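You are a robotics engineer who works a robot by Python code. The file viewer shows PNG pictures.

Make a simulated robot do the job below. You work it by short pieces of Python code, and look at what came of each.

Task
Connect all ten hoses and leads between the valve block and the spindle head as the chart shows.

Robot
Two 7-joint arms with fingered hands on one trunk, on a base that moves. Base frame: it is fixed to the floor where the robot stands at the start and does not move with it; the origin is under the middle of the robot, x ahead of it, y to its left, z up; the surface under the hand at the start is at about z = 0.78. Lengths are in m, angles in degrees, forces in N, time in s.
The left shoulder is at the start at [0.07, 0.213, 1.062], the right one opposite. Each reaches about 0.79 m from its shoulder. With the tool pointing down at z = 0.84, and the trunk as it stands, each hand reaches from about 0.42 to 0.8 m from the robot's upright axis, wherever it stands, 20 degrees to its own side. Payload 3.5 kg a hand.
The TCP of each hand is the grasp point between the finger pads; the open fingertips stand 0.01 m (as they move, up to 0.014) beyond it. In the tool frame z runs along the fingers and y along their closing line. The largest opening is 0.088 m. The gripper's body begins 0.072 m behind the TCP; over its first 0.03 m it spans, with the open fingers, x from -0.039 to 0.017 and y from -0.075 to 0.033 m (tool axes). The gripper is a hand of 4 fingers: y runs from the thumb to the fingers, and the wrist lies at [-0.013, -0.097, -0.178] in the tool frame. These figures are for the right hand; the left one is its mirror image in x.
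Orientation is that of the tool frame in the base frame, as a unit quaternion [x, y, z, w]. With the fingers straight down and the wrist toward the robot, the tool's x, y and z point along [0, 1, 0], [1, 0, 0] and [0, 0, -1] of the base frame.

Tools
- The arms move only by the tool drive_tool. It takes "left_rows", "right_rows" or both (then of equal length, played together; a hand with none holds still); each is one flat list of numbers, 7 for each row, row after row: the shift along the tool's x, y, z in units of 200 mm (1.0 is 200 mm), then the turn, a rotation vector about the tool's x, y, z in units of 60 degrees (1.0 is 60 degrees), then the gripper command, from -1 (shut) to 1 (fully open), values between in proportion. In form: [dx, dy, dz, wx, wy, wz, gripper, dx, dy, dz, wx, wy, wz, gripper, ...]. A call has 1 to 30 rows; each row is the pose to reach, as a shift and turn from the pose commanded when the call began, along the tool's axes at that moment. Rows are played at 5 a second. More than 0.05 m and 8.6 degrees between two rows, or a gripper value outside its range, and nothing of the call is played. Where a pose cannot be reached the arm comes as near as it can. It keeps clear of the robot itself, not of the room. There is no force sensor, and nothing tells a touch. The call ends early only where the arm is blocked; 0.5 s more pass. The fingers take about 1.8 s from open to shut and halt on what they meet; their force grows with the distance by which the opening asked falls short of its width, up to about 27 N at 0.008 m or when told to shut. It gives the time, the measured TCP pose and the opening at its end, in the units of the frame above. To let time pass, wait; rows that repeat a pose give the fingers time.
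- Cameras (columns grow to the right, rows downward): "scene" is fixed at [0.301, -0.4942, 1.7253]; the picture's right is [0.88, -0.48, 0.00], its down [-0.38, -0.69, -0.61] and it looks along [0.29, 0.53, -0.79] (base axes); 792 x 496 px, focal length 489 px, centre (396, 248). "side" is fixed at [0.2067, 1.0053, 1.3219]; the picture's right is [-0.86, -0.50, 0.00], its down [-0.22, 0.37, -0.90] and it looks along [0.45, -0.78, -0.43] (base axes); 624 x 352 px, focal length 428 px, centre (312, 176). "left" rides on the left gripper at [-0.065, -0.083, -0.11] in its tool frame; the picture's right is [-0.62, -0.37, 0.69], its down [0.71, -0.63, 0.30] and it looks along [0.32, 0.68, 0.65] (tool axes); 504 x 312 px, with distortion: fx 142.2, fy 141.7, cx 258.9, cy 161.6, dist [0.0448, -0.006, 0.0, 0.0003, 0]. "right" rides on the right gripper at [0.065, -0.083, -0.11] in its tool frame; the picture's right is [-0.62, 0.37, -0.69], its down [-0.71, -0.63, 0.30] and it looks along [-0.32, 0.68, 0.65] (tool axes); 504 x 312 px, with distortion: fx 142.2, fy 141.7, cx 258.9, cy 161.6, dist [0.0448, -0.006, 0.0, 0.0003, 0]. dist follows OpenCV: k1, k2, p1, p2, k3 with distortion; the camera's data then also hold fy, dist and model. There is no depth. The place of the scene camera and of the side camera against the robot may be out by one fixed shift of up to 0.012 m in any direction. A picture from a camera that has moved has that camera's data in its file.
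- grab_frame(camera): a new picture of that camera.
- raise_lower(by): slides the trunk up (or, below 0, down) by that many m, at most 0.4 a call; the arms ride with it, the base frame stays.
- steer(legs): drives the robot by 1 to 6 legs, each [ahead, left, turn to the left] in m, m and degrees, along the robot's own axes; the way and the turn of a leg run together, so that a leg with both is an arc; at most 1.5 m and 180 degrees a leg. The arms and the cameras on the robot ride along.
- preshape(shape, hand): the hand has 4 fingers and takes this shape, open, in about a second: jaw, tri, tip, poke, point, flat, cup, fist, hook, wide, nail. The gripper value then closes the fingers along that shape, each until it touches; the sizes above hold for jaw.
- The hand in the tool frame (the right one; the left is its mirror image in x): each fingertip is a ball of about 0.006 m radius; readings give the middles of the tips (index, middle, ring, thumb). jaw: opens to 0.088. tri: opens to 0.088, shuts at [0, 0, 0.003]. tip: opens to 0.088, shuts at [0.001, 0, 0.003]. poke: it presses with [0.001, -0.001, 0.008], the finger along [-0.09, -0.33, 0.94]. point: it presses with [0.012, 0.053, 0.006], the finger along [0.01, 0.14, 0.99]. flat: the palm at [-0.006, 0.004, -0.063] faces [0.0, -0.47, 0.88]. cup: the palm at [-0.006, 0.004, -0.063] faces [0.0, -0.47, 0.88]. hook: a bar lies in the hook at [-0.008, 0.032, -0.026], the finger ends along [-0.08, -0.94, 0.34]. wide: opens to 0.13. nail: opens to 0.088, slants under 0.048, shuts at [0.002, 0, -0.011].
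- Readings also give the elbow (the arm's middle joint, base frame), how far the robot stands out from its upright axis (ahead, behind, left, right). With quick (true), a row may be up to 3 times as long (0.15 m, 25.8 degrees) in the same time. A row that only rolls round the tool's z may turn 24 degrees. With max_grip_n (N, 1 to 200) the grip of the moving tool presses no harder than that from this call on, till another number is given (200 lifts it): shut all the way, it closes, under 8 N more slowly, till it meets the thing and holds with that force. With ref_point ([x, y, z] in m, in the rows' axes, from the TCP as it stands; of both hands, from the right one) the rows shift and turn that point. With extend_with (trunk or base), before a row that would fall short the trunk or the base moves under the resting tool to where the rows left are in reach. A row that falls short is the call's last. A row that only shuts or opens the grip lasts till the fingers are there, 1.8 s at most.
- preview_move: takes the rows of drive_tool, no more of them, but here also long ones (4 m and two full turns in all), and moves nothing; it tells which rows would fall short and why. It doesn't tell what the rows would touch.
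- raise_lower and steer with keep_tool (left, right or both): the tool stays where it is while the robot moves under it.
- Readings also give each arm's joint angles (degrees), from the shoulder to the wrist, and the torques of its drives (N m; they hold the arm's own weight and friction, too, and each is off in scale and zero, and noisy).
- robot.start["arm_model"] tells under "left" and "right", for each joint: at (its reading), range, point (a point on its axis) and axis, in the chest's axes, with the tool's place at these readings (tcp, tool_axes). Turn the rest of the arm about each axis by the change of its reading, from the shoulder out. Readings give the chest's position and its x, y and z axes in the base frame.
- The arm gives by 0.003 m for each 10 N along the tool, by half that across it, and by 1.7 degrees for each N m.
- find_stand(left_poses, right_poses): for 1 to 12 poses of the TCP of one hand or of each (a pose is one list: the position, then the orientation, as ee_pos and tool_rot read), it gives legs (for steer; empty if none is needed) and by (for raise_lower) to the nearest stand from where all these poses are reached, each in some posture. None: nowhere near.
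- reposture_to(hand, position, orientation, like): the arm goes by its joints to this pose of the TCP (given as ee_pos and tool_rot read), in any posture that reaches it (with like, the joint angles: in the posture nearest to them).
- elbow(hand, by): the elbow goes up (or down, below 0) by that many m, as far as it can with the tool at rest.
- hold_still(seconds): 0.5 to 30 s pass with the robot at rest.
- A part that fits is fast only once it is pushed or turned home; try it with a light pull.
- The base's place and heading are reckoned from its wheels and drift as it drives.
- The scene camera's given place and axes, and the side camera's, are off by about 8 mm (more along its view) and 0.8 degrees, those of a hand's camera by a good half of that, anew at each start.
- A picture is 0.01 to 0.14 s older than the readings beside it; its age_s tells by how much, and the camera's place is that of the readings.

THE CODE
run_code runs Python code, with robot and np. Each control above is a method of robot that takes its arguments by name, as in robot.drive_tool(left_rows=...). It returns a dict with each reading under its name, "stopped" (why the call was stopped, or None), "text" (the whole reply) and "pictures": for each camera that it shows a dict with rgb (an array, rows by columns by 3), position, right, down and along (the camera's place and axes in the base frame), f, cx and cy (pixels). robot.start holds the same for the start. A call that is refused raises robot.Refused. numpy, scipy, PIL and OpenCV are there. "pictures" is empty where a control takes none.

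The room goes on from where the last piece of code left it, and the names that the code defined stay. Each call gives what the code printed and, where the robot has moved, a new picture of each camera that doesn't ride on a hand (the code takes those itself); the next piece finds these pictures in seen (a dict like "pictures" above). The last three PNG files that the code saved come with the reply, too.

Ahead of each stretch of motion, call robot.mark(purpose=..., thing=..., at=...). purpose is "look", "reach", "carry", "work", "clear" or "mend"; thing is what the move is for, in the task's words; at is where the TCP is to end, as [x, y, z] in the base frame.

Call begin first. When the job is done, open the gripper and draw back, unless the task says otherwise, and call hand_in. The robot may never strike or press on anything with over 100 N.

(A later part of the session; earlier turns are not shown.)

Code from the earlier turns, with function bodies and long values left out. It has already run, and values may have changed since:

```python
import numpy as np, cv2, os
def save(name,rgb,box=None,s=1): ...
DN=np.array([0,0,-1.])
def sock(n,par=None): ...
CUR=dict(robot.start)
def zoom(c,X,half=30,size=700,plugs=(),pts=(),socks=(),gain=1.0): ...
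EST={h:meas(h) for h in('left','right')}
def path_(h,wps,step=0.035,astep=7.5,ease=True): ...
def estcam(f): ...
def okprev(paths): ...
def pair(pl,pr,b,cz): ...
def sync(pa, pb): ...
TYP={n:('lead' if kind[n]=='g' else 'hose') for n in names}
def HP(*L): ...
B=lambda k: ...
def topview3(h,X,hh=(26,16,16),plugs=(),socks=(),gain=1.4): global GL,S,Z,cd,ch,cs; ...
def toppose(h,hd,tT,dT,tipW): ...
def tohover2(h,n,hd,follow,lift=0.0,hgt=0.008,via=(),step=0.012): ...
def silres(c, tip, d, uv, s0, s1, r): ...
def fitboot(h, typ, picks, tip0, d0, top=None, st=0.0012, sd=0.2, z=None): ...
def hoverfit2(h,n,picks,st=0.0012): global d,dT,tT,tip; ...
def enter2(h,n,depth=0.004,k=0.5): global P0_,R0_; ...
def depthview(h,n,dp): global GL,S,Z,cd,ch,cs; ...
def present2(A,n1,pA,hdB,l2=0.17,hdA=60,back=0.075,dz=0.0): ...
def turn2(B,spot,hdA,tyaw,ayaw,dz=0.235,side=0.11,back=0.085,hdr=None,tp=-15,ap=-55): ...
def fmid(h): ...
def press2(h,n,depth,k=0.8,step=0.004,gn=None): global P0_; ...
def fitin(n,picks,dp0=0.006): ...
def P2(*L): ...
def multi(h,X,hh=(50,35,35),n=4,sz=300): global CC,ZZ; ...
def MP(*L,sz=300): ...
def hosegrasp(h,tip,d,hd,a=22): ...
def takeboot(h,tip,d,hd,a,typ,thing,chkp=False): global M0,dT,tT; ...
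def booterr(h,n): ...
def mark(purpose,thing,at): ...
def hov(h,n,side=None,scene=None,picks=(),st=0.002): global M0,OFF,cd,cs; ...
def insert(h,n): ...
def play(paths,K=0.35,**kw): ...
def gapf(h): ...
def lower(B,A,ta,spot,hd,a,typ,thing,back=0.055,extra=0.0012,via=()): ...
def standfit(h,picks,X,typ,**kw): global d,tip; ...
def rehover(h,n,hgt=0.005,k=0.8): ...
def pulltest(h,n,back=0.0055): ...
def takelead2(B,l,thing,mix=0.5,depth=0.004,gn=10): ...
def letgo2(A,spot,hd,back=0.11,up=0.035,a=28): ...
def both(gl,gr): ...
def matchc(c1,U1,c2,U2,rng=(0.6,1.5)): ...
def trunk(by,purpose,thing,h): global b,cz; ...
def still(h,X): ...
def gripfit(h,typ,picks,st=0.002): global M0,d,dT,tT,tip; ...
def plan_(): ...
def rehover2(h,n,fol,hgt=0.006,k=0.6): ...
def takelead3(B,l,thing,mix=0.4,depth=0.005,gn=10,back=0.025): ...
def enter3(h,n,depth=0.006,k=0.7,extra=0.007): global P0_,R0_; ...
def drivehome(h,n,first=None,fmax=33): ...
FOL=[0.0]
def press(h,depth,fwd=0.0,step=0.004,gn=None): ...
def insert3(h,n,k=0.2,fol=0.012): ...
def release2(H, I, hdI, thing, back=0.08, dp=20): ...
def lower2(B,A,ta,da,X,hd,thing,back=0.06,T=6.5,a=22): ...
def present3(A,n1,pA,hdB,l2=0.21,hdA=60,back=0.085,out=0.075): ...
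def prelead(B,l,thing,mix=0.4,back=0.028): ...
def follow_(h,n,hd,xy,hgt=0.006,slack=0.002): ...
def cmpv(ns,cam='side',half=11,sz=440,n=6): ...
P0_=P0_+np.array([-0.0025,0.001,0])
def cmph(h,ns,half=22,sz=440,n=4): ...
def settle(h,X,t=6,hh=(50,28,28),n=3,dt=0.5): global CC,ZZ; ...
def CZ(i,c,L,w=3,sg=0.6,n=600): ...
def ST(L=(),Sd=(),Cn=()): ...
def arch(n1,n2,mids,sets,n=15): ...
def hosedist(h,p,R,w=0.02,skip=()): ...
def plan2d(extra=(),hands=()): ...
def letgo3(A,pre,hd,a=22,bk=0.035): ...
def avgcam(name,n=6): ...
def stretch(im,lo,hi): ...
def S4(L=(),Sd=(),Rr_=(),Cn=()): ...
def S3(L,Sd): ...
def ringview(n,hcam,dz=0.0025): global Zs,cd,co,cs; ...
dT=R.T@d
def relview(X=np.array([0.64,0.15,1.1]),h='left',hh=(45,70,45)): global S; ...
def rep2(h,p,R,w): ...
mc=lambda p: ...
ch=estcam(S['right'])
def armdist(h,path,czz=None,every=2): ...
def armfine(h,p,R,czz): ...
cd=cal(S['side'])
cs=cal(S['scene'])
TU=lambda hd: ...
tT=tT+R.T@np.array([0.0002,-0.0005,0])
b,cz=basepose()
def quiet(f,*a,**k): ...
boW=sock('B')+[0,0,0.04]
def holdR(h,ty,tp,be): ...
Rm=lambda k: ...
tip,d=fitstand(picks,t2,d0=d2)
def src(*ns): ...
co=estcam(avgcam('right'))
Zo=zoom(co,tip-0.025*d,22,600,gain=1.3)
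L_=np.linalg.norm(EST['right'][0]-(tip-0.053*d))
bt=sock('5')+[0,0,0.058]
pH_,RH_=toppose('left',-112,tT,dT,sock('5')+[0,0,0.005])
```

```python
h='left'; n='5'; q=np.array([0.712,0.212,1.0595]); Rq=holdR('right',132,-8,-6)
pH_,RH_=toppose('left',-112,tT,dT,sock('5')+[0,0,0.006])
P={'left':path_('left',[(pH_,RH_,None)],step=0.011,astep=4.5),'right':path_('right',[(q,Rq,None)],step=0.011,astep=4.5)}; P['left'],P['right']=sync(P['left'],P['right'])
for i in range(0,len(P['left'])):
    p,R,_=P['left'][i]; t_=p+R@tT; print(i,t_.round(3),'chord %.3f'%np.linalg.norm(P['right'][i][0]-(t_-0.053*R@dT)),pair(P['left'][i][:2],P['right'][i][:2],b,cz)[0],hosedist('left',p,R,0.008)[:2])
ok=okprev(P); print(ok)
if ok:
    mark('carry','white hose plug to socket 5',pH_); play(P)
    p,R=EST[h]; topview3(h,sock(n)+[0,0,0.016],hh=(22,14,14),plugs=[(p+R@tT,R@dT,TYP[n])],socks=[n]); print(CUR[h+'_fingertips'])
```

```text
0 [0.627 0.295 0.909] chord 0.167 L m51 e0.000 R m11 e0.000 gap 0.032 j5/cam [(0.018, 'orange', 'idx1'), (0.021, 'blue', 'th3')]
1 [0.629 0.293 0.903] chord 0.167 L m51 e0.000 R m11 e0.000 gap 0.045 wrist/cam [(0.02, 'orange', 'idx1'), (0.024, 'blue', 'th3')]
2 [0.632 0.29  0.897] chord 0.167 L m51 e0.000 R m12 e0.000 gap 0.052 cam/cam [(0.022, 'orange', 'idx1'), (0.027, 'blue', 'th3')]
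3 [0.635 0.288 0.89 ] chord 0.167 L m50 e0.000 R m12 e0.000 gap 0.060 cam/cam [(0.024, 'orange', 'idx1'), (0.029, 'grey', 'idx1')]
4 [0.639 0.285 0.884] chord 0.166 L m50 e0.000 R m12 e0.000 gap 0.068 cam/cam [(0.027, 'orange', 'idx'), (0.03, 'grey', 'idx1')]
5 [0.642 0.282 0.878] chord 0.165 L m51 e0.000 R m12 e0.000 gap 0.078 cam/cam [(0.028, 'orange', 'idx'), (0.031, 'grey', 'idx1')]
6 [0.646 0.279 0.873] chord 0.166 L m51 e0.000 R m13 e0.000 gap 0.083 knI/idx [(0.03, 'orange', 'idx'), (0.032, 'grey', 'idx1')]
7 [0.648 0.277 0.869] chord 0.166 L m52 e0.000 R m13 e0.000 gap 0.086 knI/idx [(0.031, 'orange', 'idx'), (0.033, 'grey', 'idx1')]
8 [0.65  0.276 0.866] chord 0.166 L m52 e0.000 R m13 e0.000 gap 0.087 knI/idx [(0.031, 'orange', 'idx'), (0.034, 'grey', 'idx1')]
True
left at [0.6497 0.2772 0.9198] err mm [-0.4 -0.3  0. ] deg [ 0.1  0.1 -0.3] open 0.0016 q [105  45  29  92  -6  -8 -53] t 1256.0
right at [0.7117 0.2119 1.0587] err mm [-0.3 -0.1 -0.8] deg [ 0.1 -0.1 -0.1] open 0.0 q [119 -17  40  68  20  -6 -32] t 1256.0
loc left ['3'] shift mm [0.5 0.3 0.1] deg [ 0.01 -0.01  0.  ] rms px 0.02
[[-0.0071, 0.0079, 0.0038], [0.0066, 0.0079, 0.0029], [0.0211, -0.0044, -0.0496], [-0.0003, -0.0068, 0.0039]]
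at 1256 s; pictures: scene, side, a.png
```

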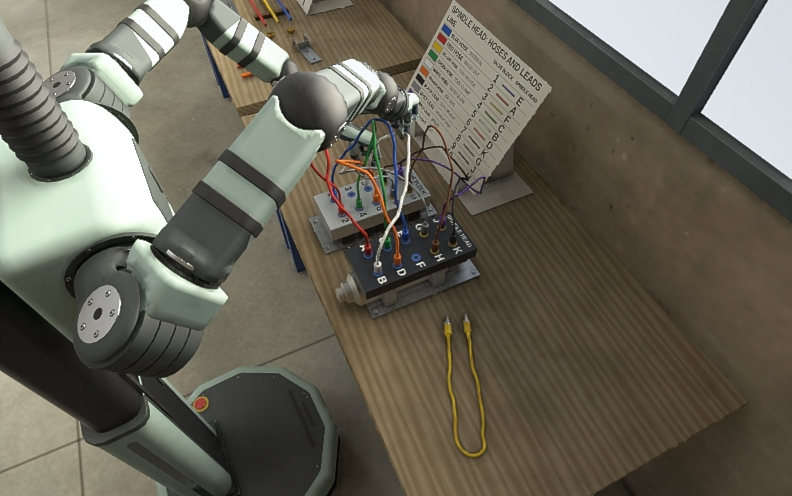

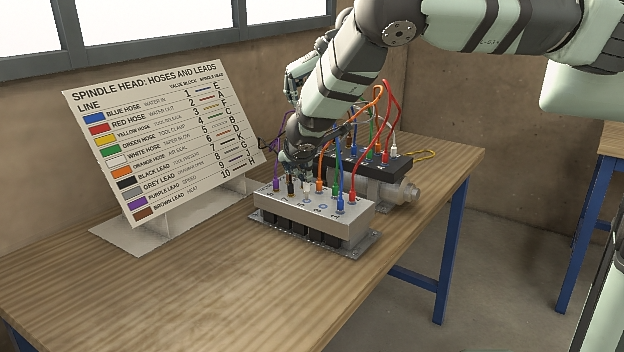

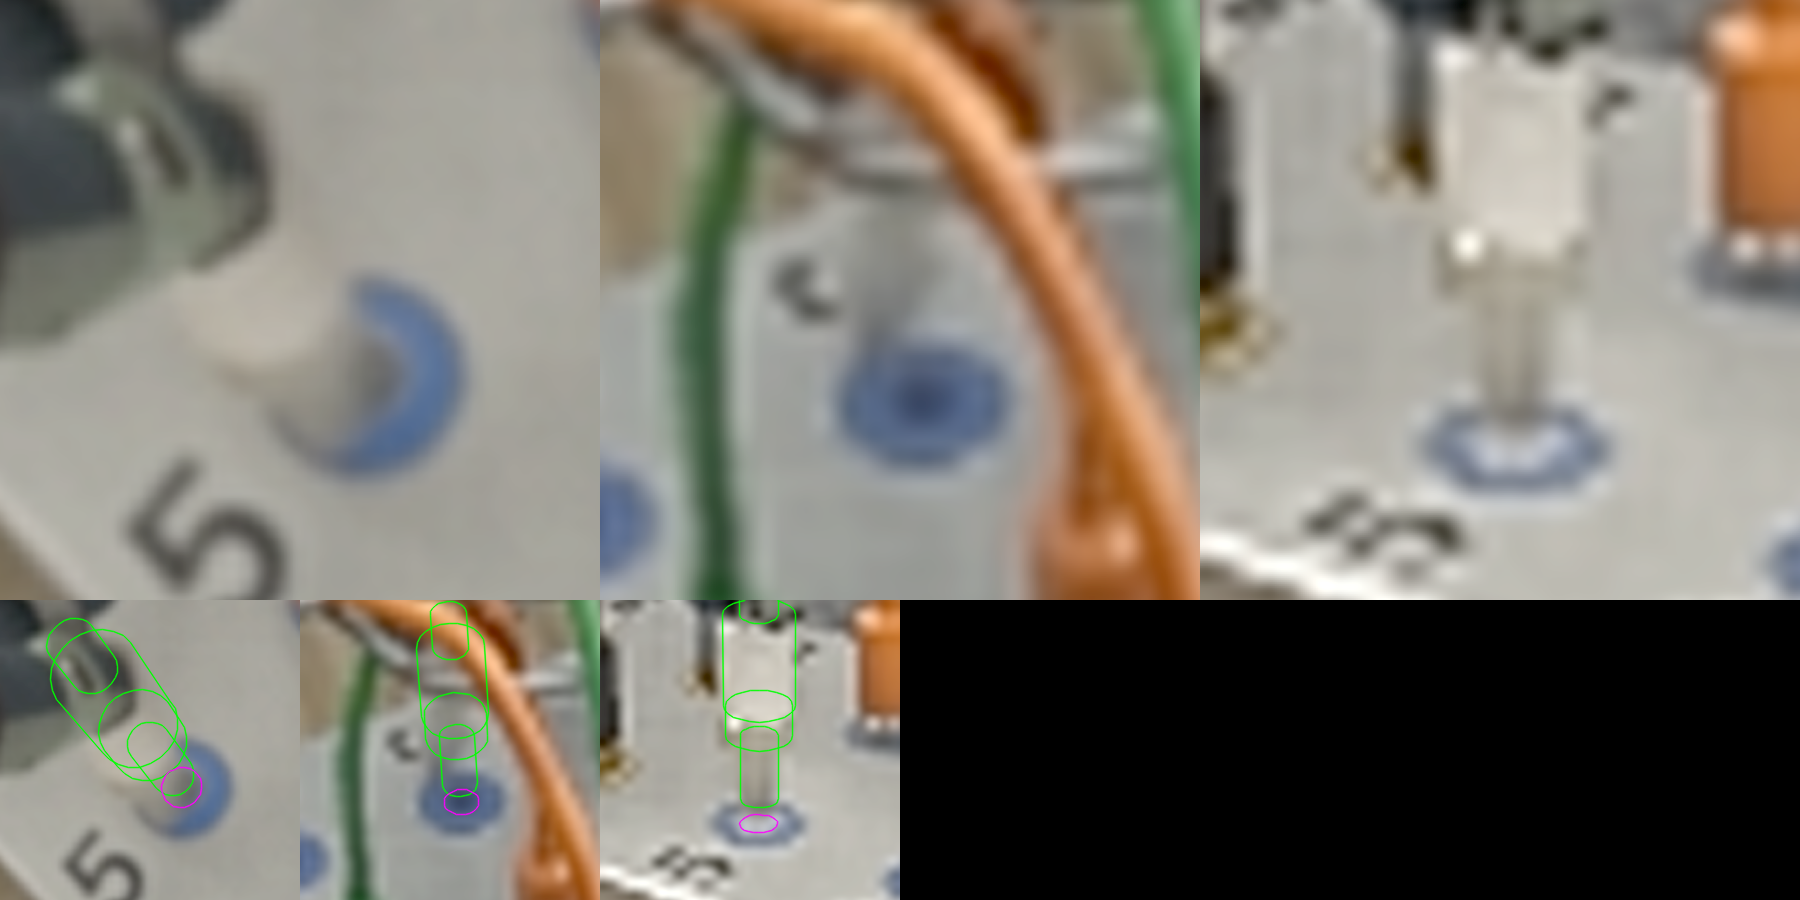

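```python
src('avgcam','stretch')
ch['rgb']=avgcam('left')['rgb']; cs['rgb']=avgcam('scene')['rgb']; cd['rgb']=avgcam('side')['rgb']
Z=[zoom(c,sock(n)+[0,0,0.016],k,600,gain=1.0) for c,k in zip((ch,cs,cd),(22,14,14))]
print([np.percentile(z[0],[5,50,95]) for z in Z])
save('a.png',np.hstack([stretch(Z[0][0],70,140),stretch(Z[1][0],70,145),stretch(Z[2][0],90,215)]))
```

```text
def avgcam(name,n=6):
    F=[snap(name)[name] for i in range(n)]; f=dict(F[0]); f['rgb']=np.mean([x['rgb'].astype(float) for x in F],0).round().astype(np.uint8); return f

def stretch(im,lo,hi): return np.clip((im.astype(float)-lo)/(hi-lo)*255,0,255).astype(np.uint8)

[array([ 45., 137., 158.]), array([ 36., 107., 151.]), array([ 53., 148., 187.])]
at 1256 s; pictures: a.png
```

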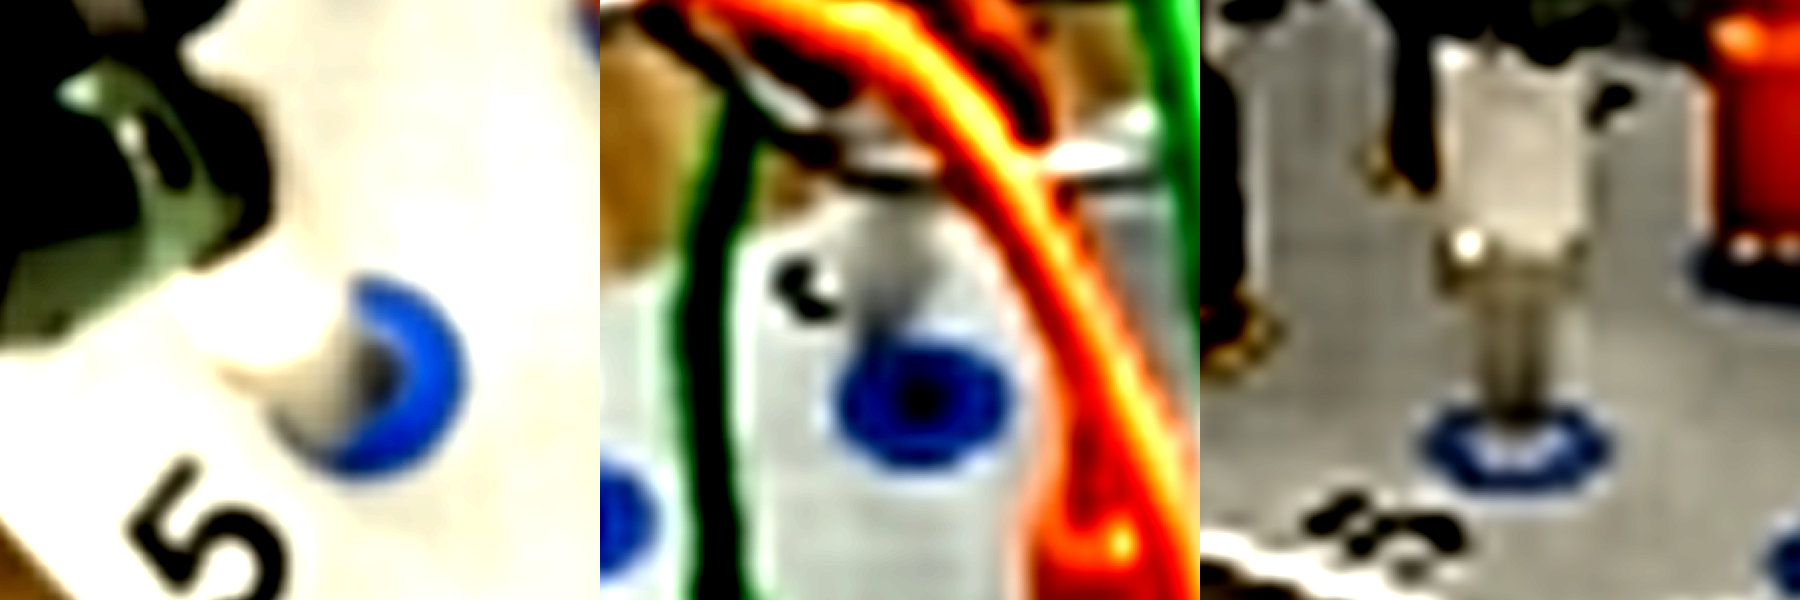

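```python
save('a.png',np.hstack([stretch(Z[0][0],110,175),stretch(Z[1][0],90,160),stretch(Z[2][0],90,215)]))
```

```text
at 1256 s; pictures: a.png
```

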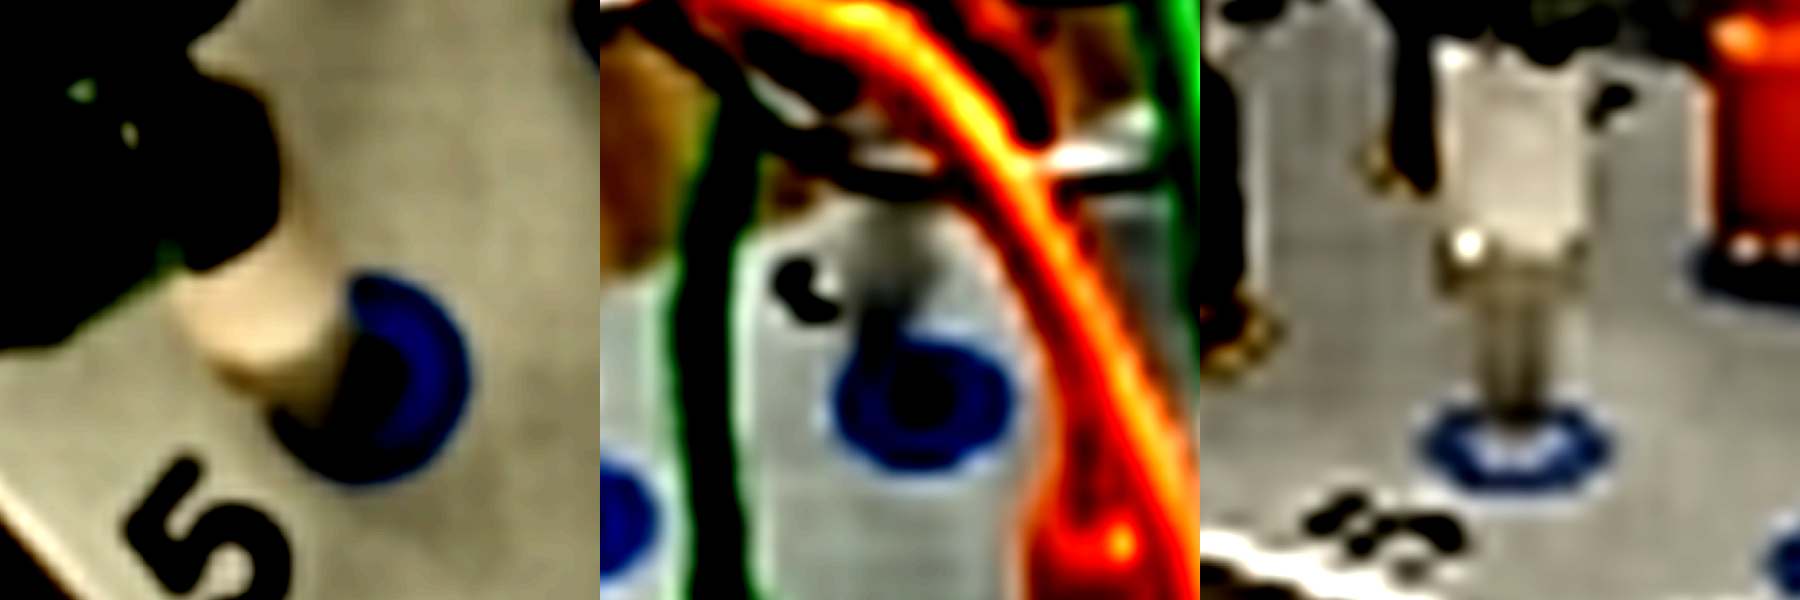

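```python
hov('left','5',side=(1516,448),scene=(924,402),picks=[(0,0.022,260,292,0.8),(0,0.0,315,403,0.8),(2,0.0,1516,408,0.5),(2,'s',1438,100,0.4),(2,'s',1440,220,0.4),(2,'s',1590,100,0.4),(2,'s',1588,220,0.4),(1,0.0,880,335,0.8)])
print(d,np.degrees(np.arccos(-d[2])))
```

```text
res [-0.5  0.2  0.5  0.  -0.4 -0.5  1.   0.2 -0.6  0.5  0.5  0.1  0.3  0.3 -0.  -0. ] sd mm [0.8 0.8 0.9] deg [2.1 1.7] d [-0.035  0.093 -0.995]
offset mm [-2.5  5.4  7.4] tipT [22.  -7.1 46.9] dT [ 0.44 -0.12  0.89]
[-0.0348  0.0935 -0.995 ] 5.723566026056152
at 1256 s; pictures: a.png, c.png
```

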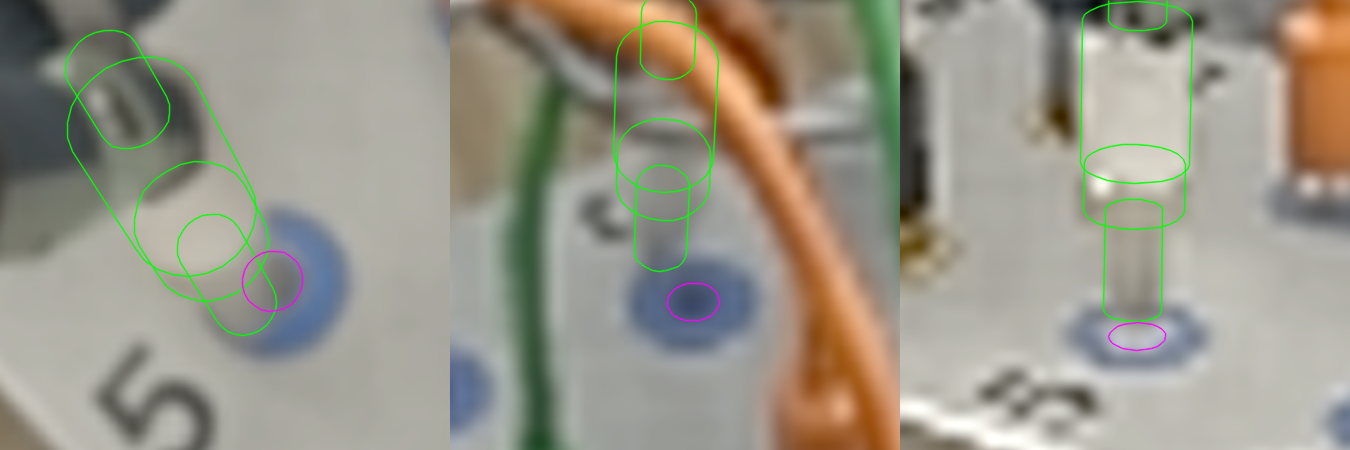

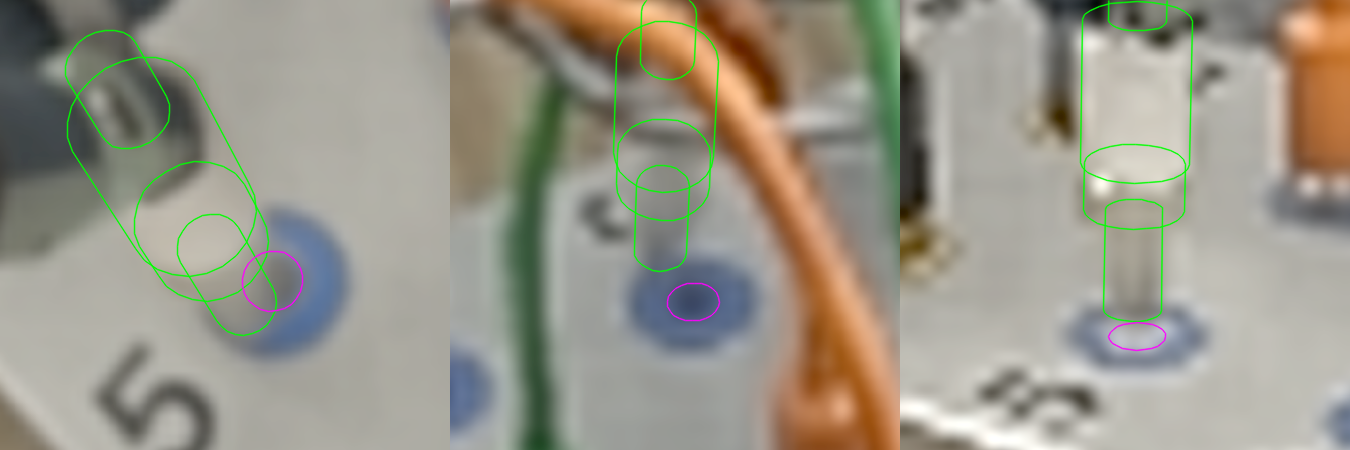

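```python
p,R=EST[h]; sh=sock(n)+[0,0,.003]-(p+R@tT); rehover2(h,n,sh,hgt=0.003,k=0)
def st3(lims=((110,175),(90,160),(90,215)),hh=(22,14,14),dz=0.016):
    global Z
    ch['rgb']=avgcam(h)['rgb']; cs['rgb']=avgcam('scene')['rgb']; cd['rgb']=avgcam('side')['rgb']
    Z=[zoom(c,sock(n)+[0,0,dz],k,600,gain=1.0) for c,k in zip((ch,cs,cd),hh)]
    save('b.png',np.hstack([stretch(z[0],*l) for z,l in zip(Z,lims)]))
st3(((80,175),(70,160),(90,215)))
```

```text
left at [0.652  0.2709 0.9144] err mm [-0.8 -1.3 -1.1] deg [ 0.1  0.1 -0.2] open 0.0004 q [104  43  29  91  -7  -7 -52] t 1256.9
right at [0.7143 0.2061 1.0554] err mm [-0.  -0.4  0.5] deg [ 0.1 -0.  -0.2] open 0.0 q [118 -16  39  68  19  -5 -33] t 1256.9
loc left ['3'] shift mm [ 0.4 -1.   0.2] deg [-0.02 -0.01 -0.  ] rms px 0.03
[[-0.008, 0.0078, 0.0042], [0.0066, 0.0079, 0.0029], [0.021, -0.0056, -0.0487], [0.0009, -0.0071, 0.0029]]
at 1257 s; pictures: scene, side, a.png, b.png
```

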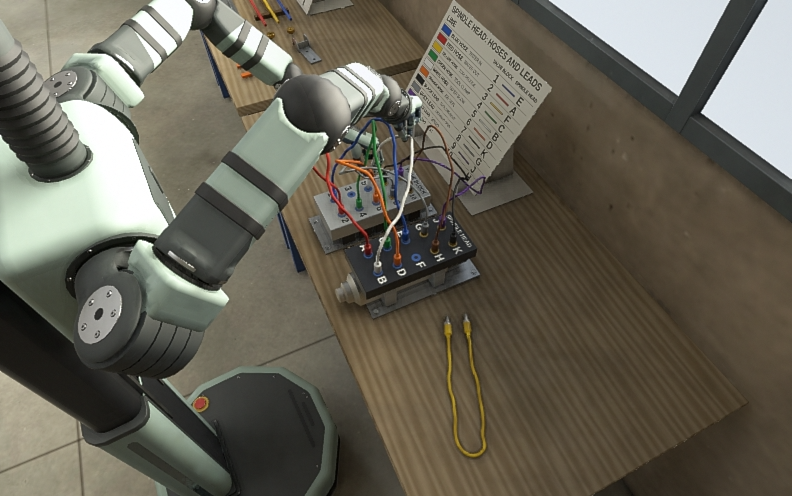

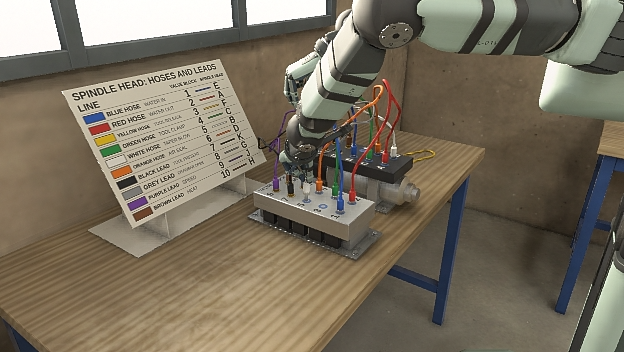

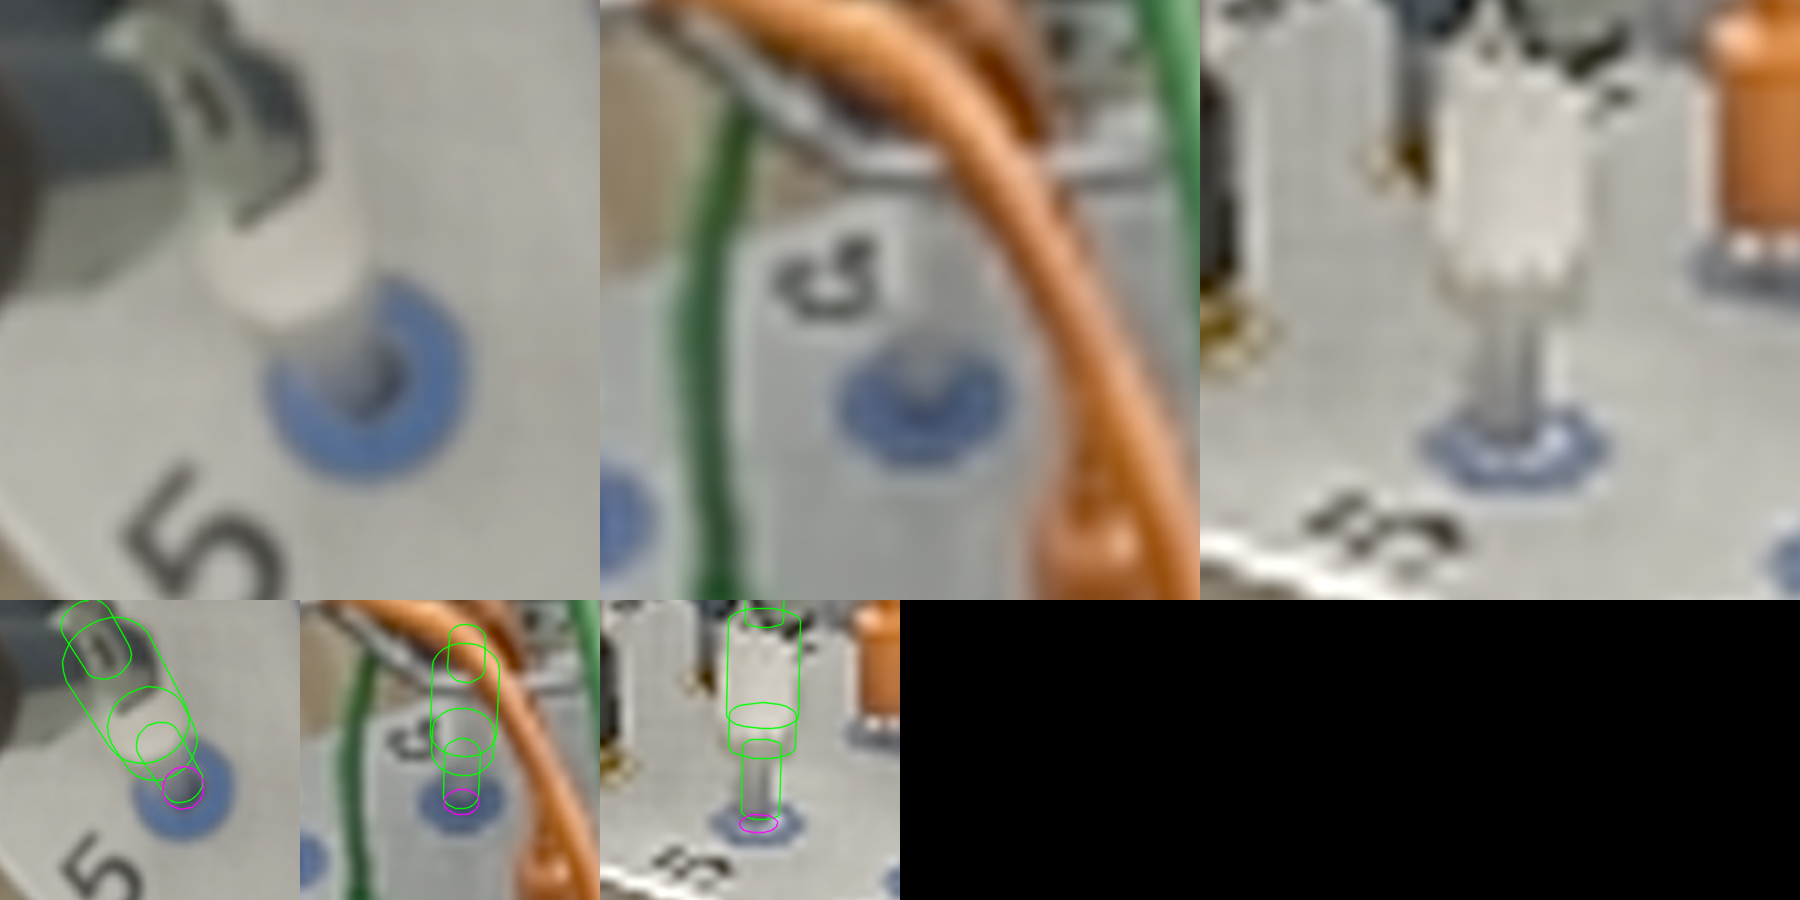

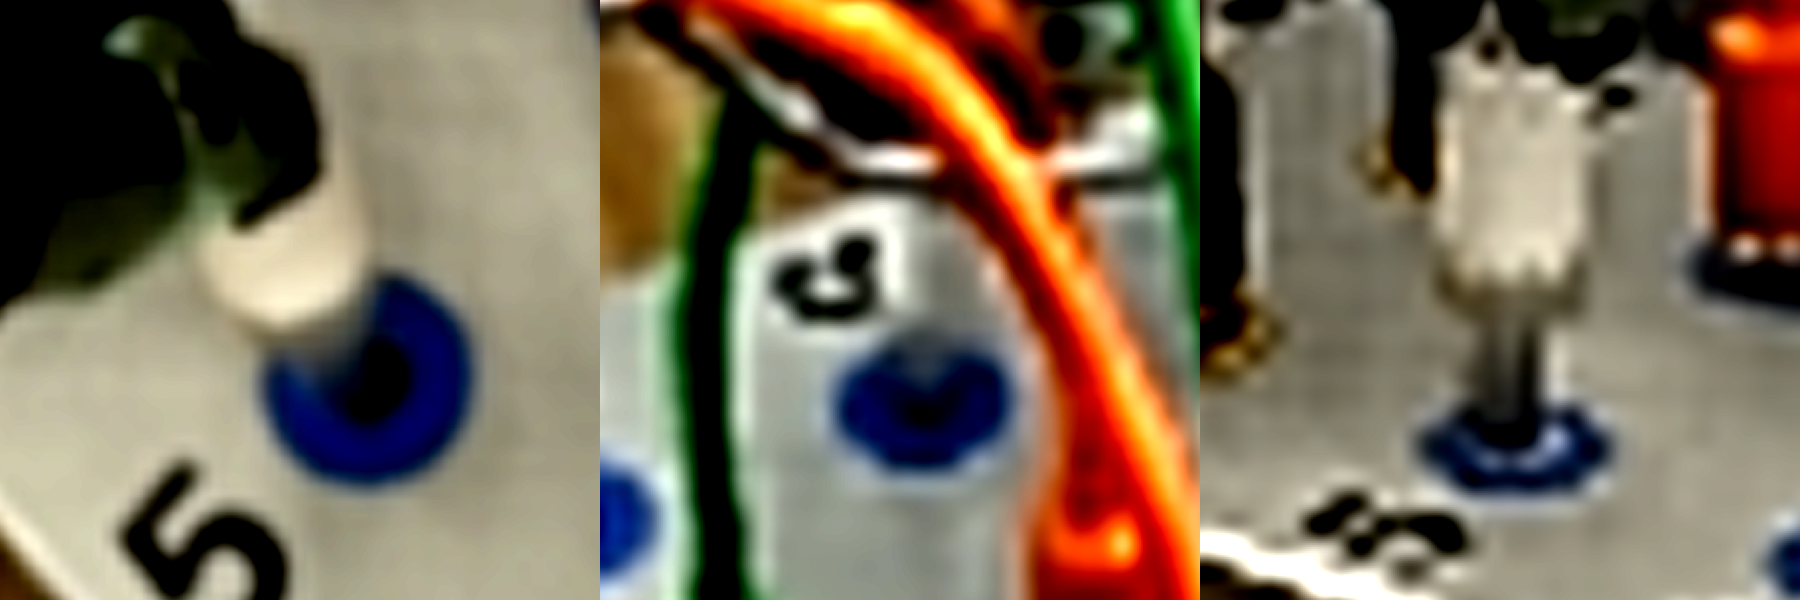

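```python
hov('left','5',side=(1516,448),scene=(924,404),picks=[(0,0.022,283,250,0.7),(0,0.0,345,368,0.9),(2,0.0,1508,428,0.5),(2,'s',1437,130,0.4),(2,'s',1438,240,0.4),(2,'s',1590,130,0.4),(2,'s',1588,240,0.4),(1,0.0,927,380,0.6)])
print(d,np.degrees(np.arccos(-d[2])))
```

```text
res [ 0.2  0.5 -0.3  0.  -0.3 -0.2  0.1  0.1 -0.2  0.2  0.8  0.5  0.2  0.5 -0.1  0.2] sd mm [0.8 0.8 0.9] deg [2.  1.8] d [-0.031  0.117 -0.993]
offset mm [0.8 0.9 2.3] tipT [24.3 -7.3 46.5] dT [ 0.46 -0.13  0.88]
[-0.0313  0.1168 -0.9927] 6.945646740653344
at 1257 s; pictures: a.png, c.png
```

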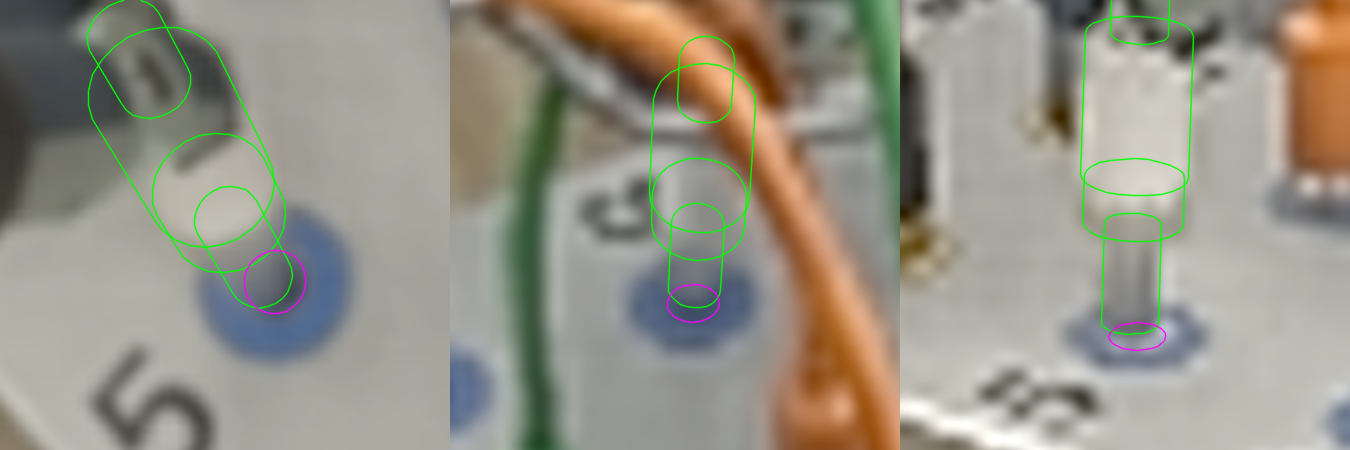

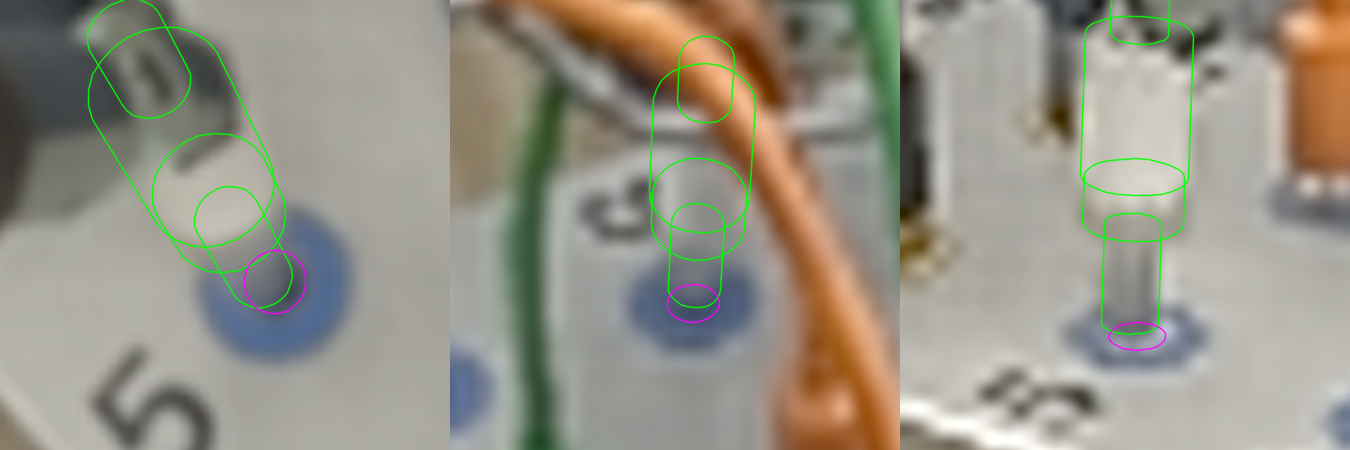

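```python
enter3(h,n,k=0,extra=0,depth=0.0055); print(booterr(h,n)*1000)
```

```text
left at [0.6529 0.2697 0.9112] err mm [ 0.7 -0.3  3.7] deg [-0.  -0.3 -0.1] open 0.0005 q [103  43  30  90  -8  -7 -52] t 1257.8
right at [0.7136 0.2052 1.0484] err mm [ 0.  -0.3  1.1] deg [ 0.2 -0.1 -0.2] open 0.0 q [118 -16  39  68  19  -4 -33] t 1257.8
force [ 0.6 -0.6 -5.4] [[-8.0, 7.8, 4.2], [6.6, 7.9, 2.9], [0.6, -7.2, 2.8]]
loc left ['3'] shift mm [ 1.7 -0.6  0.3] deg [-0.02 -0.03 -0.  ] rms px 0.03
[ 3.1067 -6.4798 -1.2324]
at 1258 s; pictures: scene, side, a.png
```

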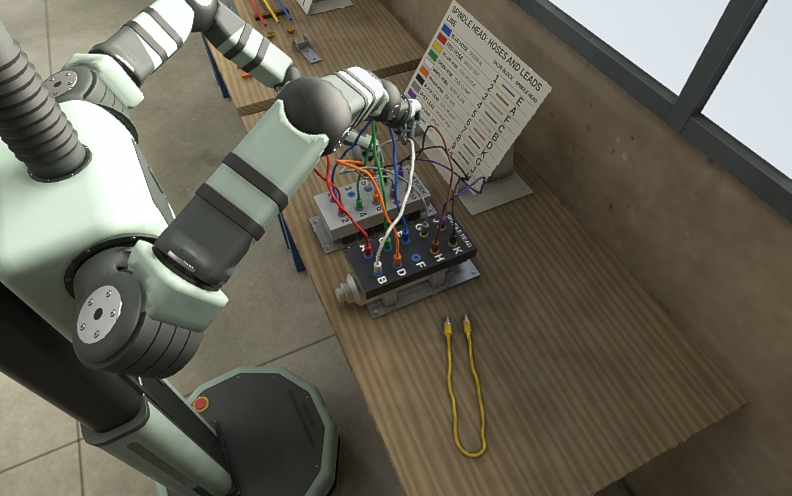

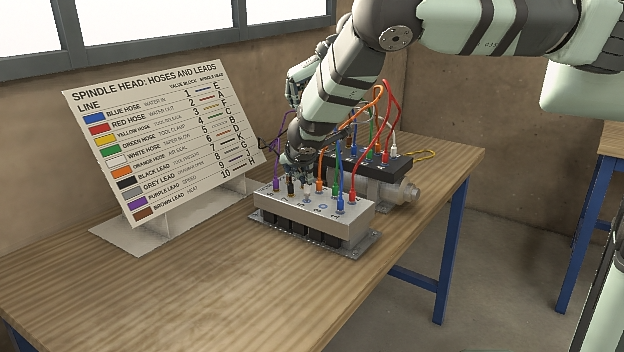

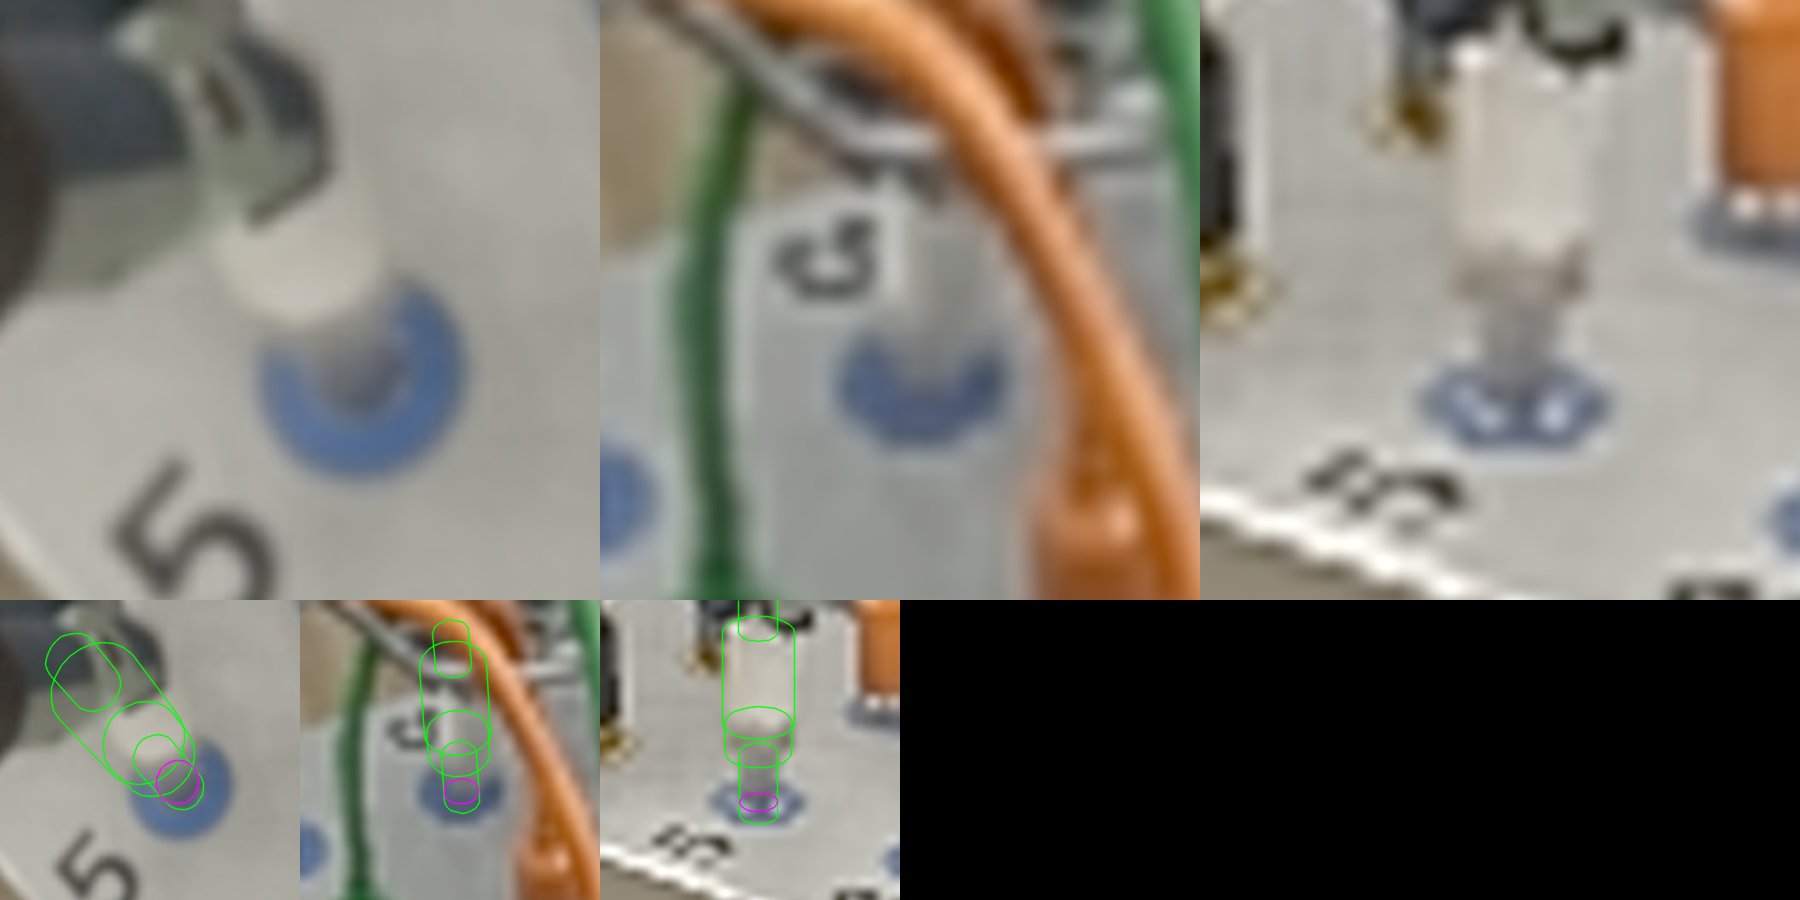

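```python
e=booterr(h,n); P0_=P0_-0.9*e*[1,1,0]; F,dep=press(h,0.006,step=0.0035); print(booterr(h,n)*1000)
topview3(h,sock(n)+[0,0,0.012],hh=(22,14,14),plugs=[(sock(n)-[0,0,0.005],DN,TYP[n])],socks=[n])
```

```text
cmd 6 force [-1.6  1.6 -2.3] depth [-1.   0.   3.4] open 0.0005 [[-8.0, 7.8, 4.2], [6.6, 7.9, 2.9], [0.6, -7.2, 2.8]] t 1258.5
[ 0.5874 -0.3885 -2.8179]
loc left ['3'] shift mm [ 2.5 -1.   0.4] deg [-0.02 -0.03 -0.  ] rms px 0.04
at 1259 s; pictures: scene, side, a.png
```

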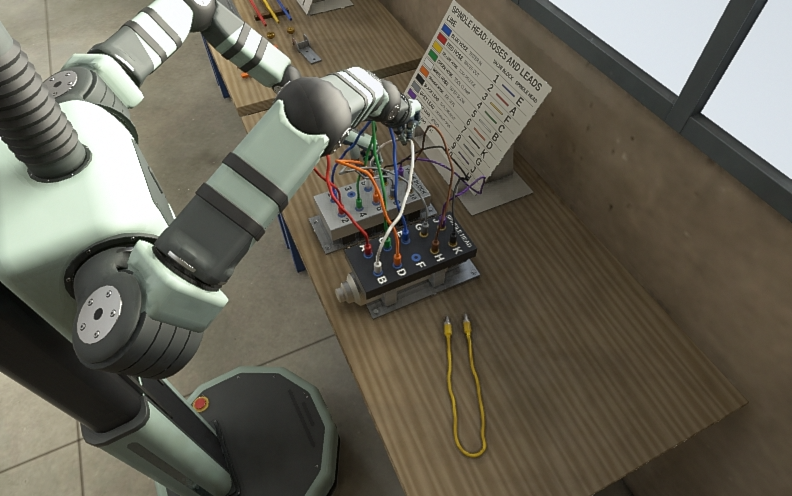

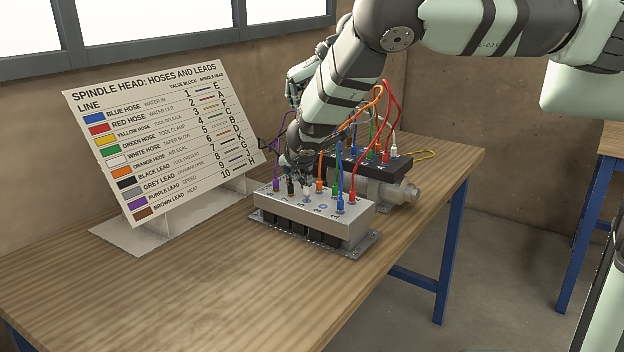

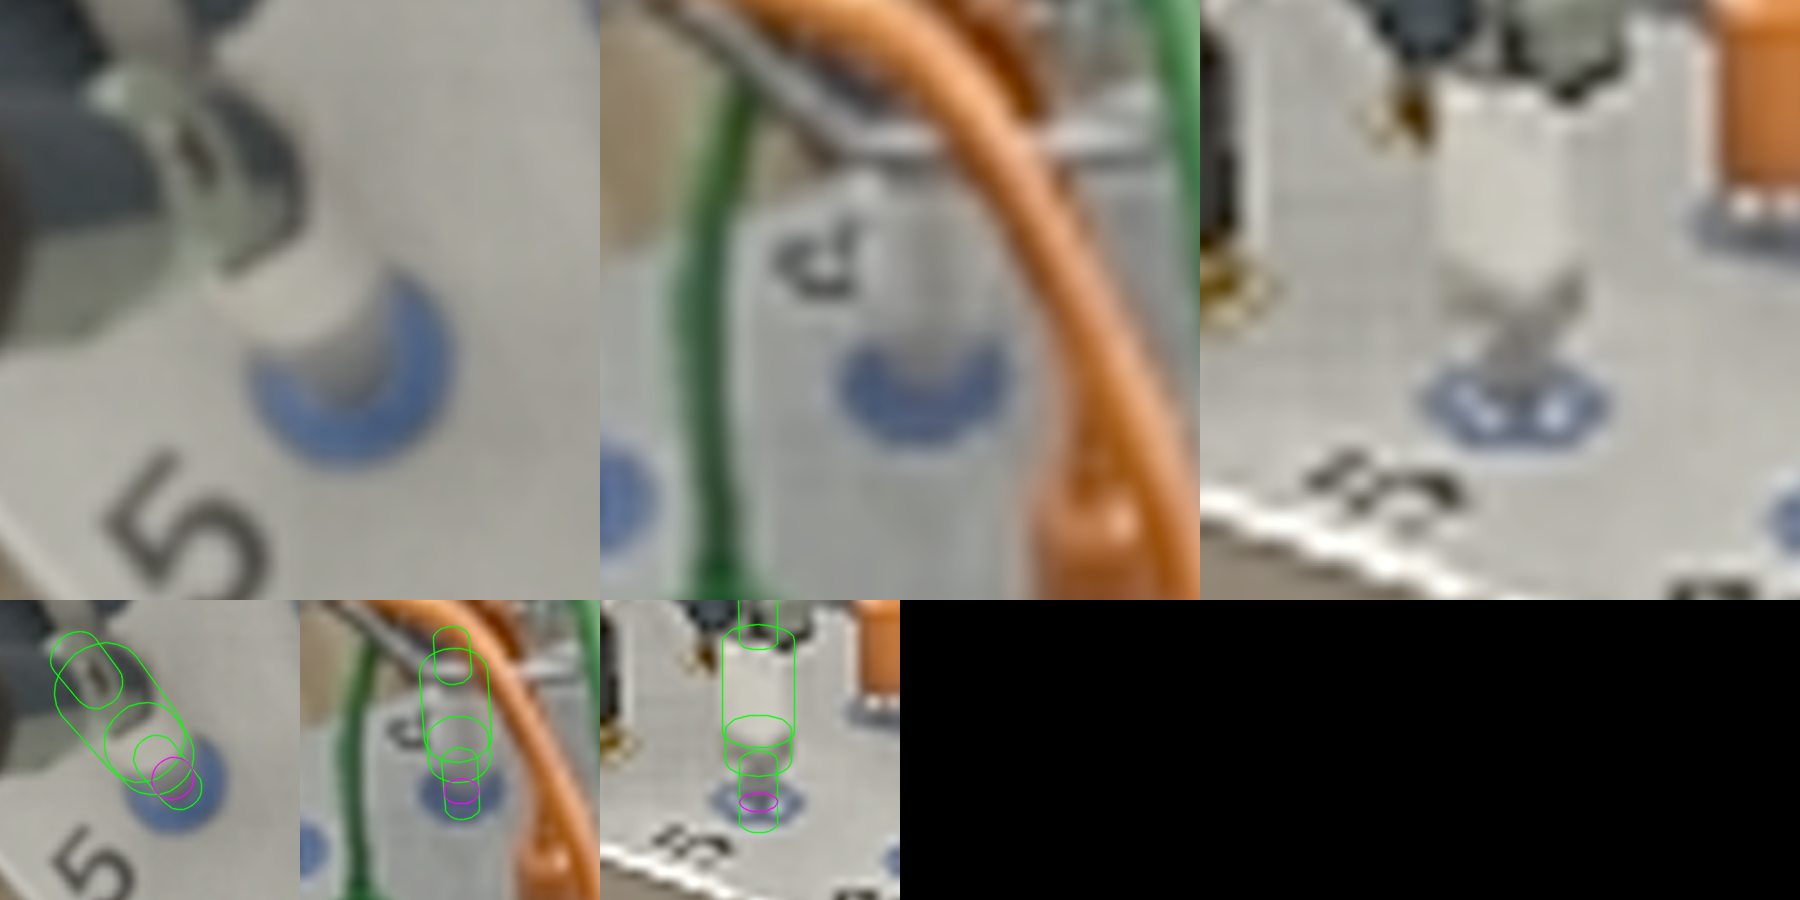

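```python
FOL[0]=0.010; F,e=drivehome(h,n)
```

```text
cmd 18 force [ -1.8  -0.6 -11.9] depth [-3.7 -0.5  8.7] open 0.0014 [[-7.0, 6.8, 4.6], [5.9, 6.8, 2.4], [0.3, -8.0, 2.7]] t 1260.2
   boot off / tip depth mm [ 1.9  0.8 -8.1]
stop
at 1260 s; pictures: scene, side, a.png
```

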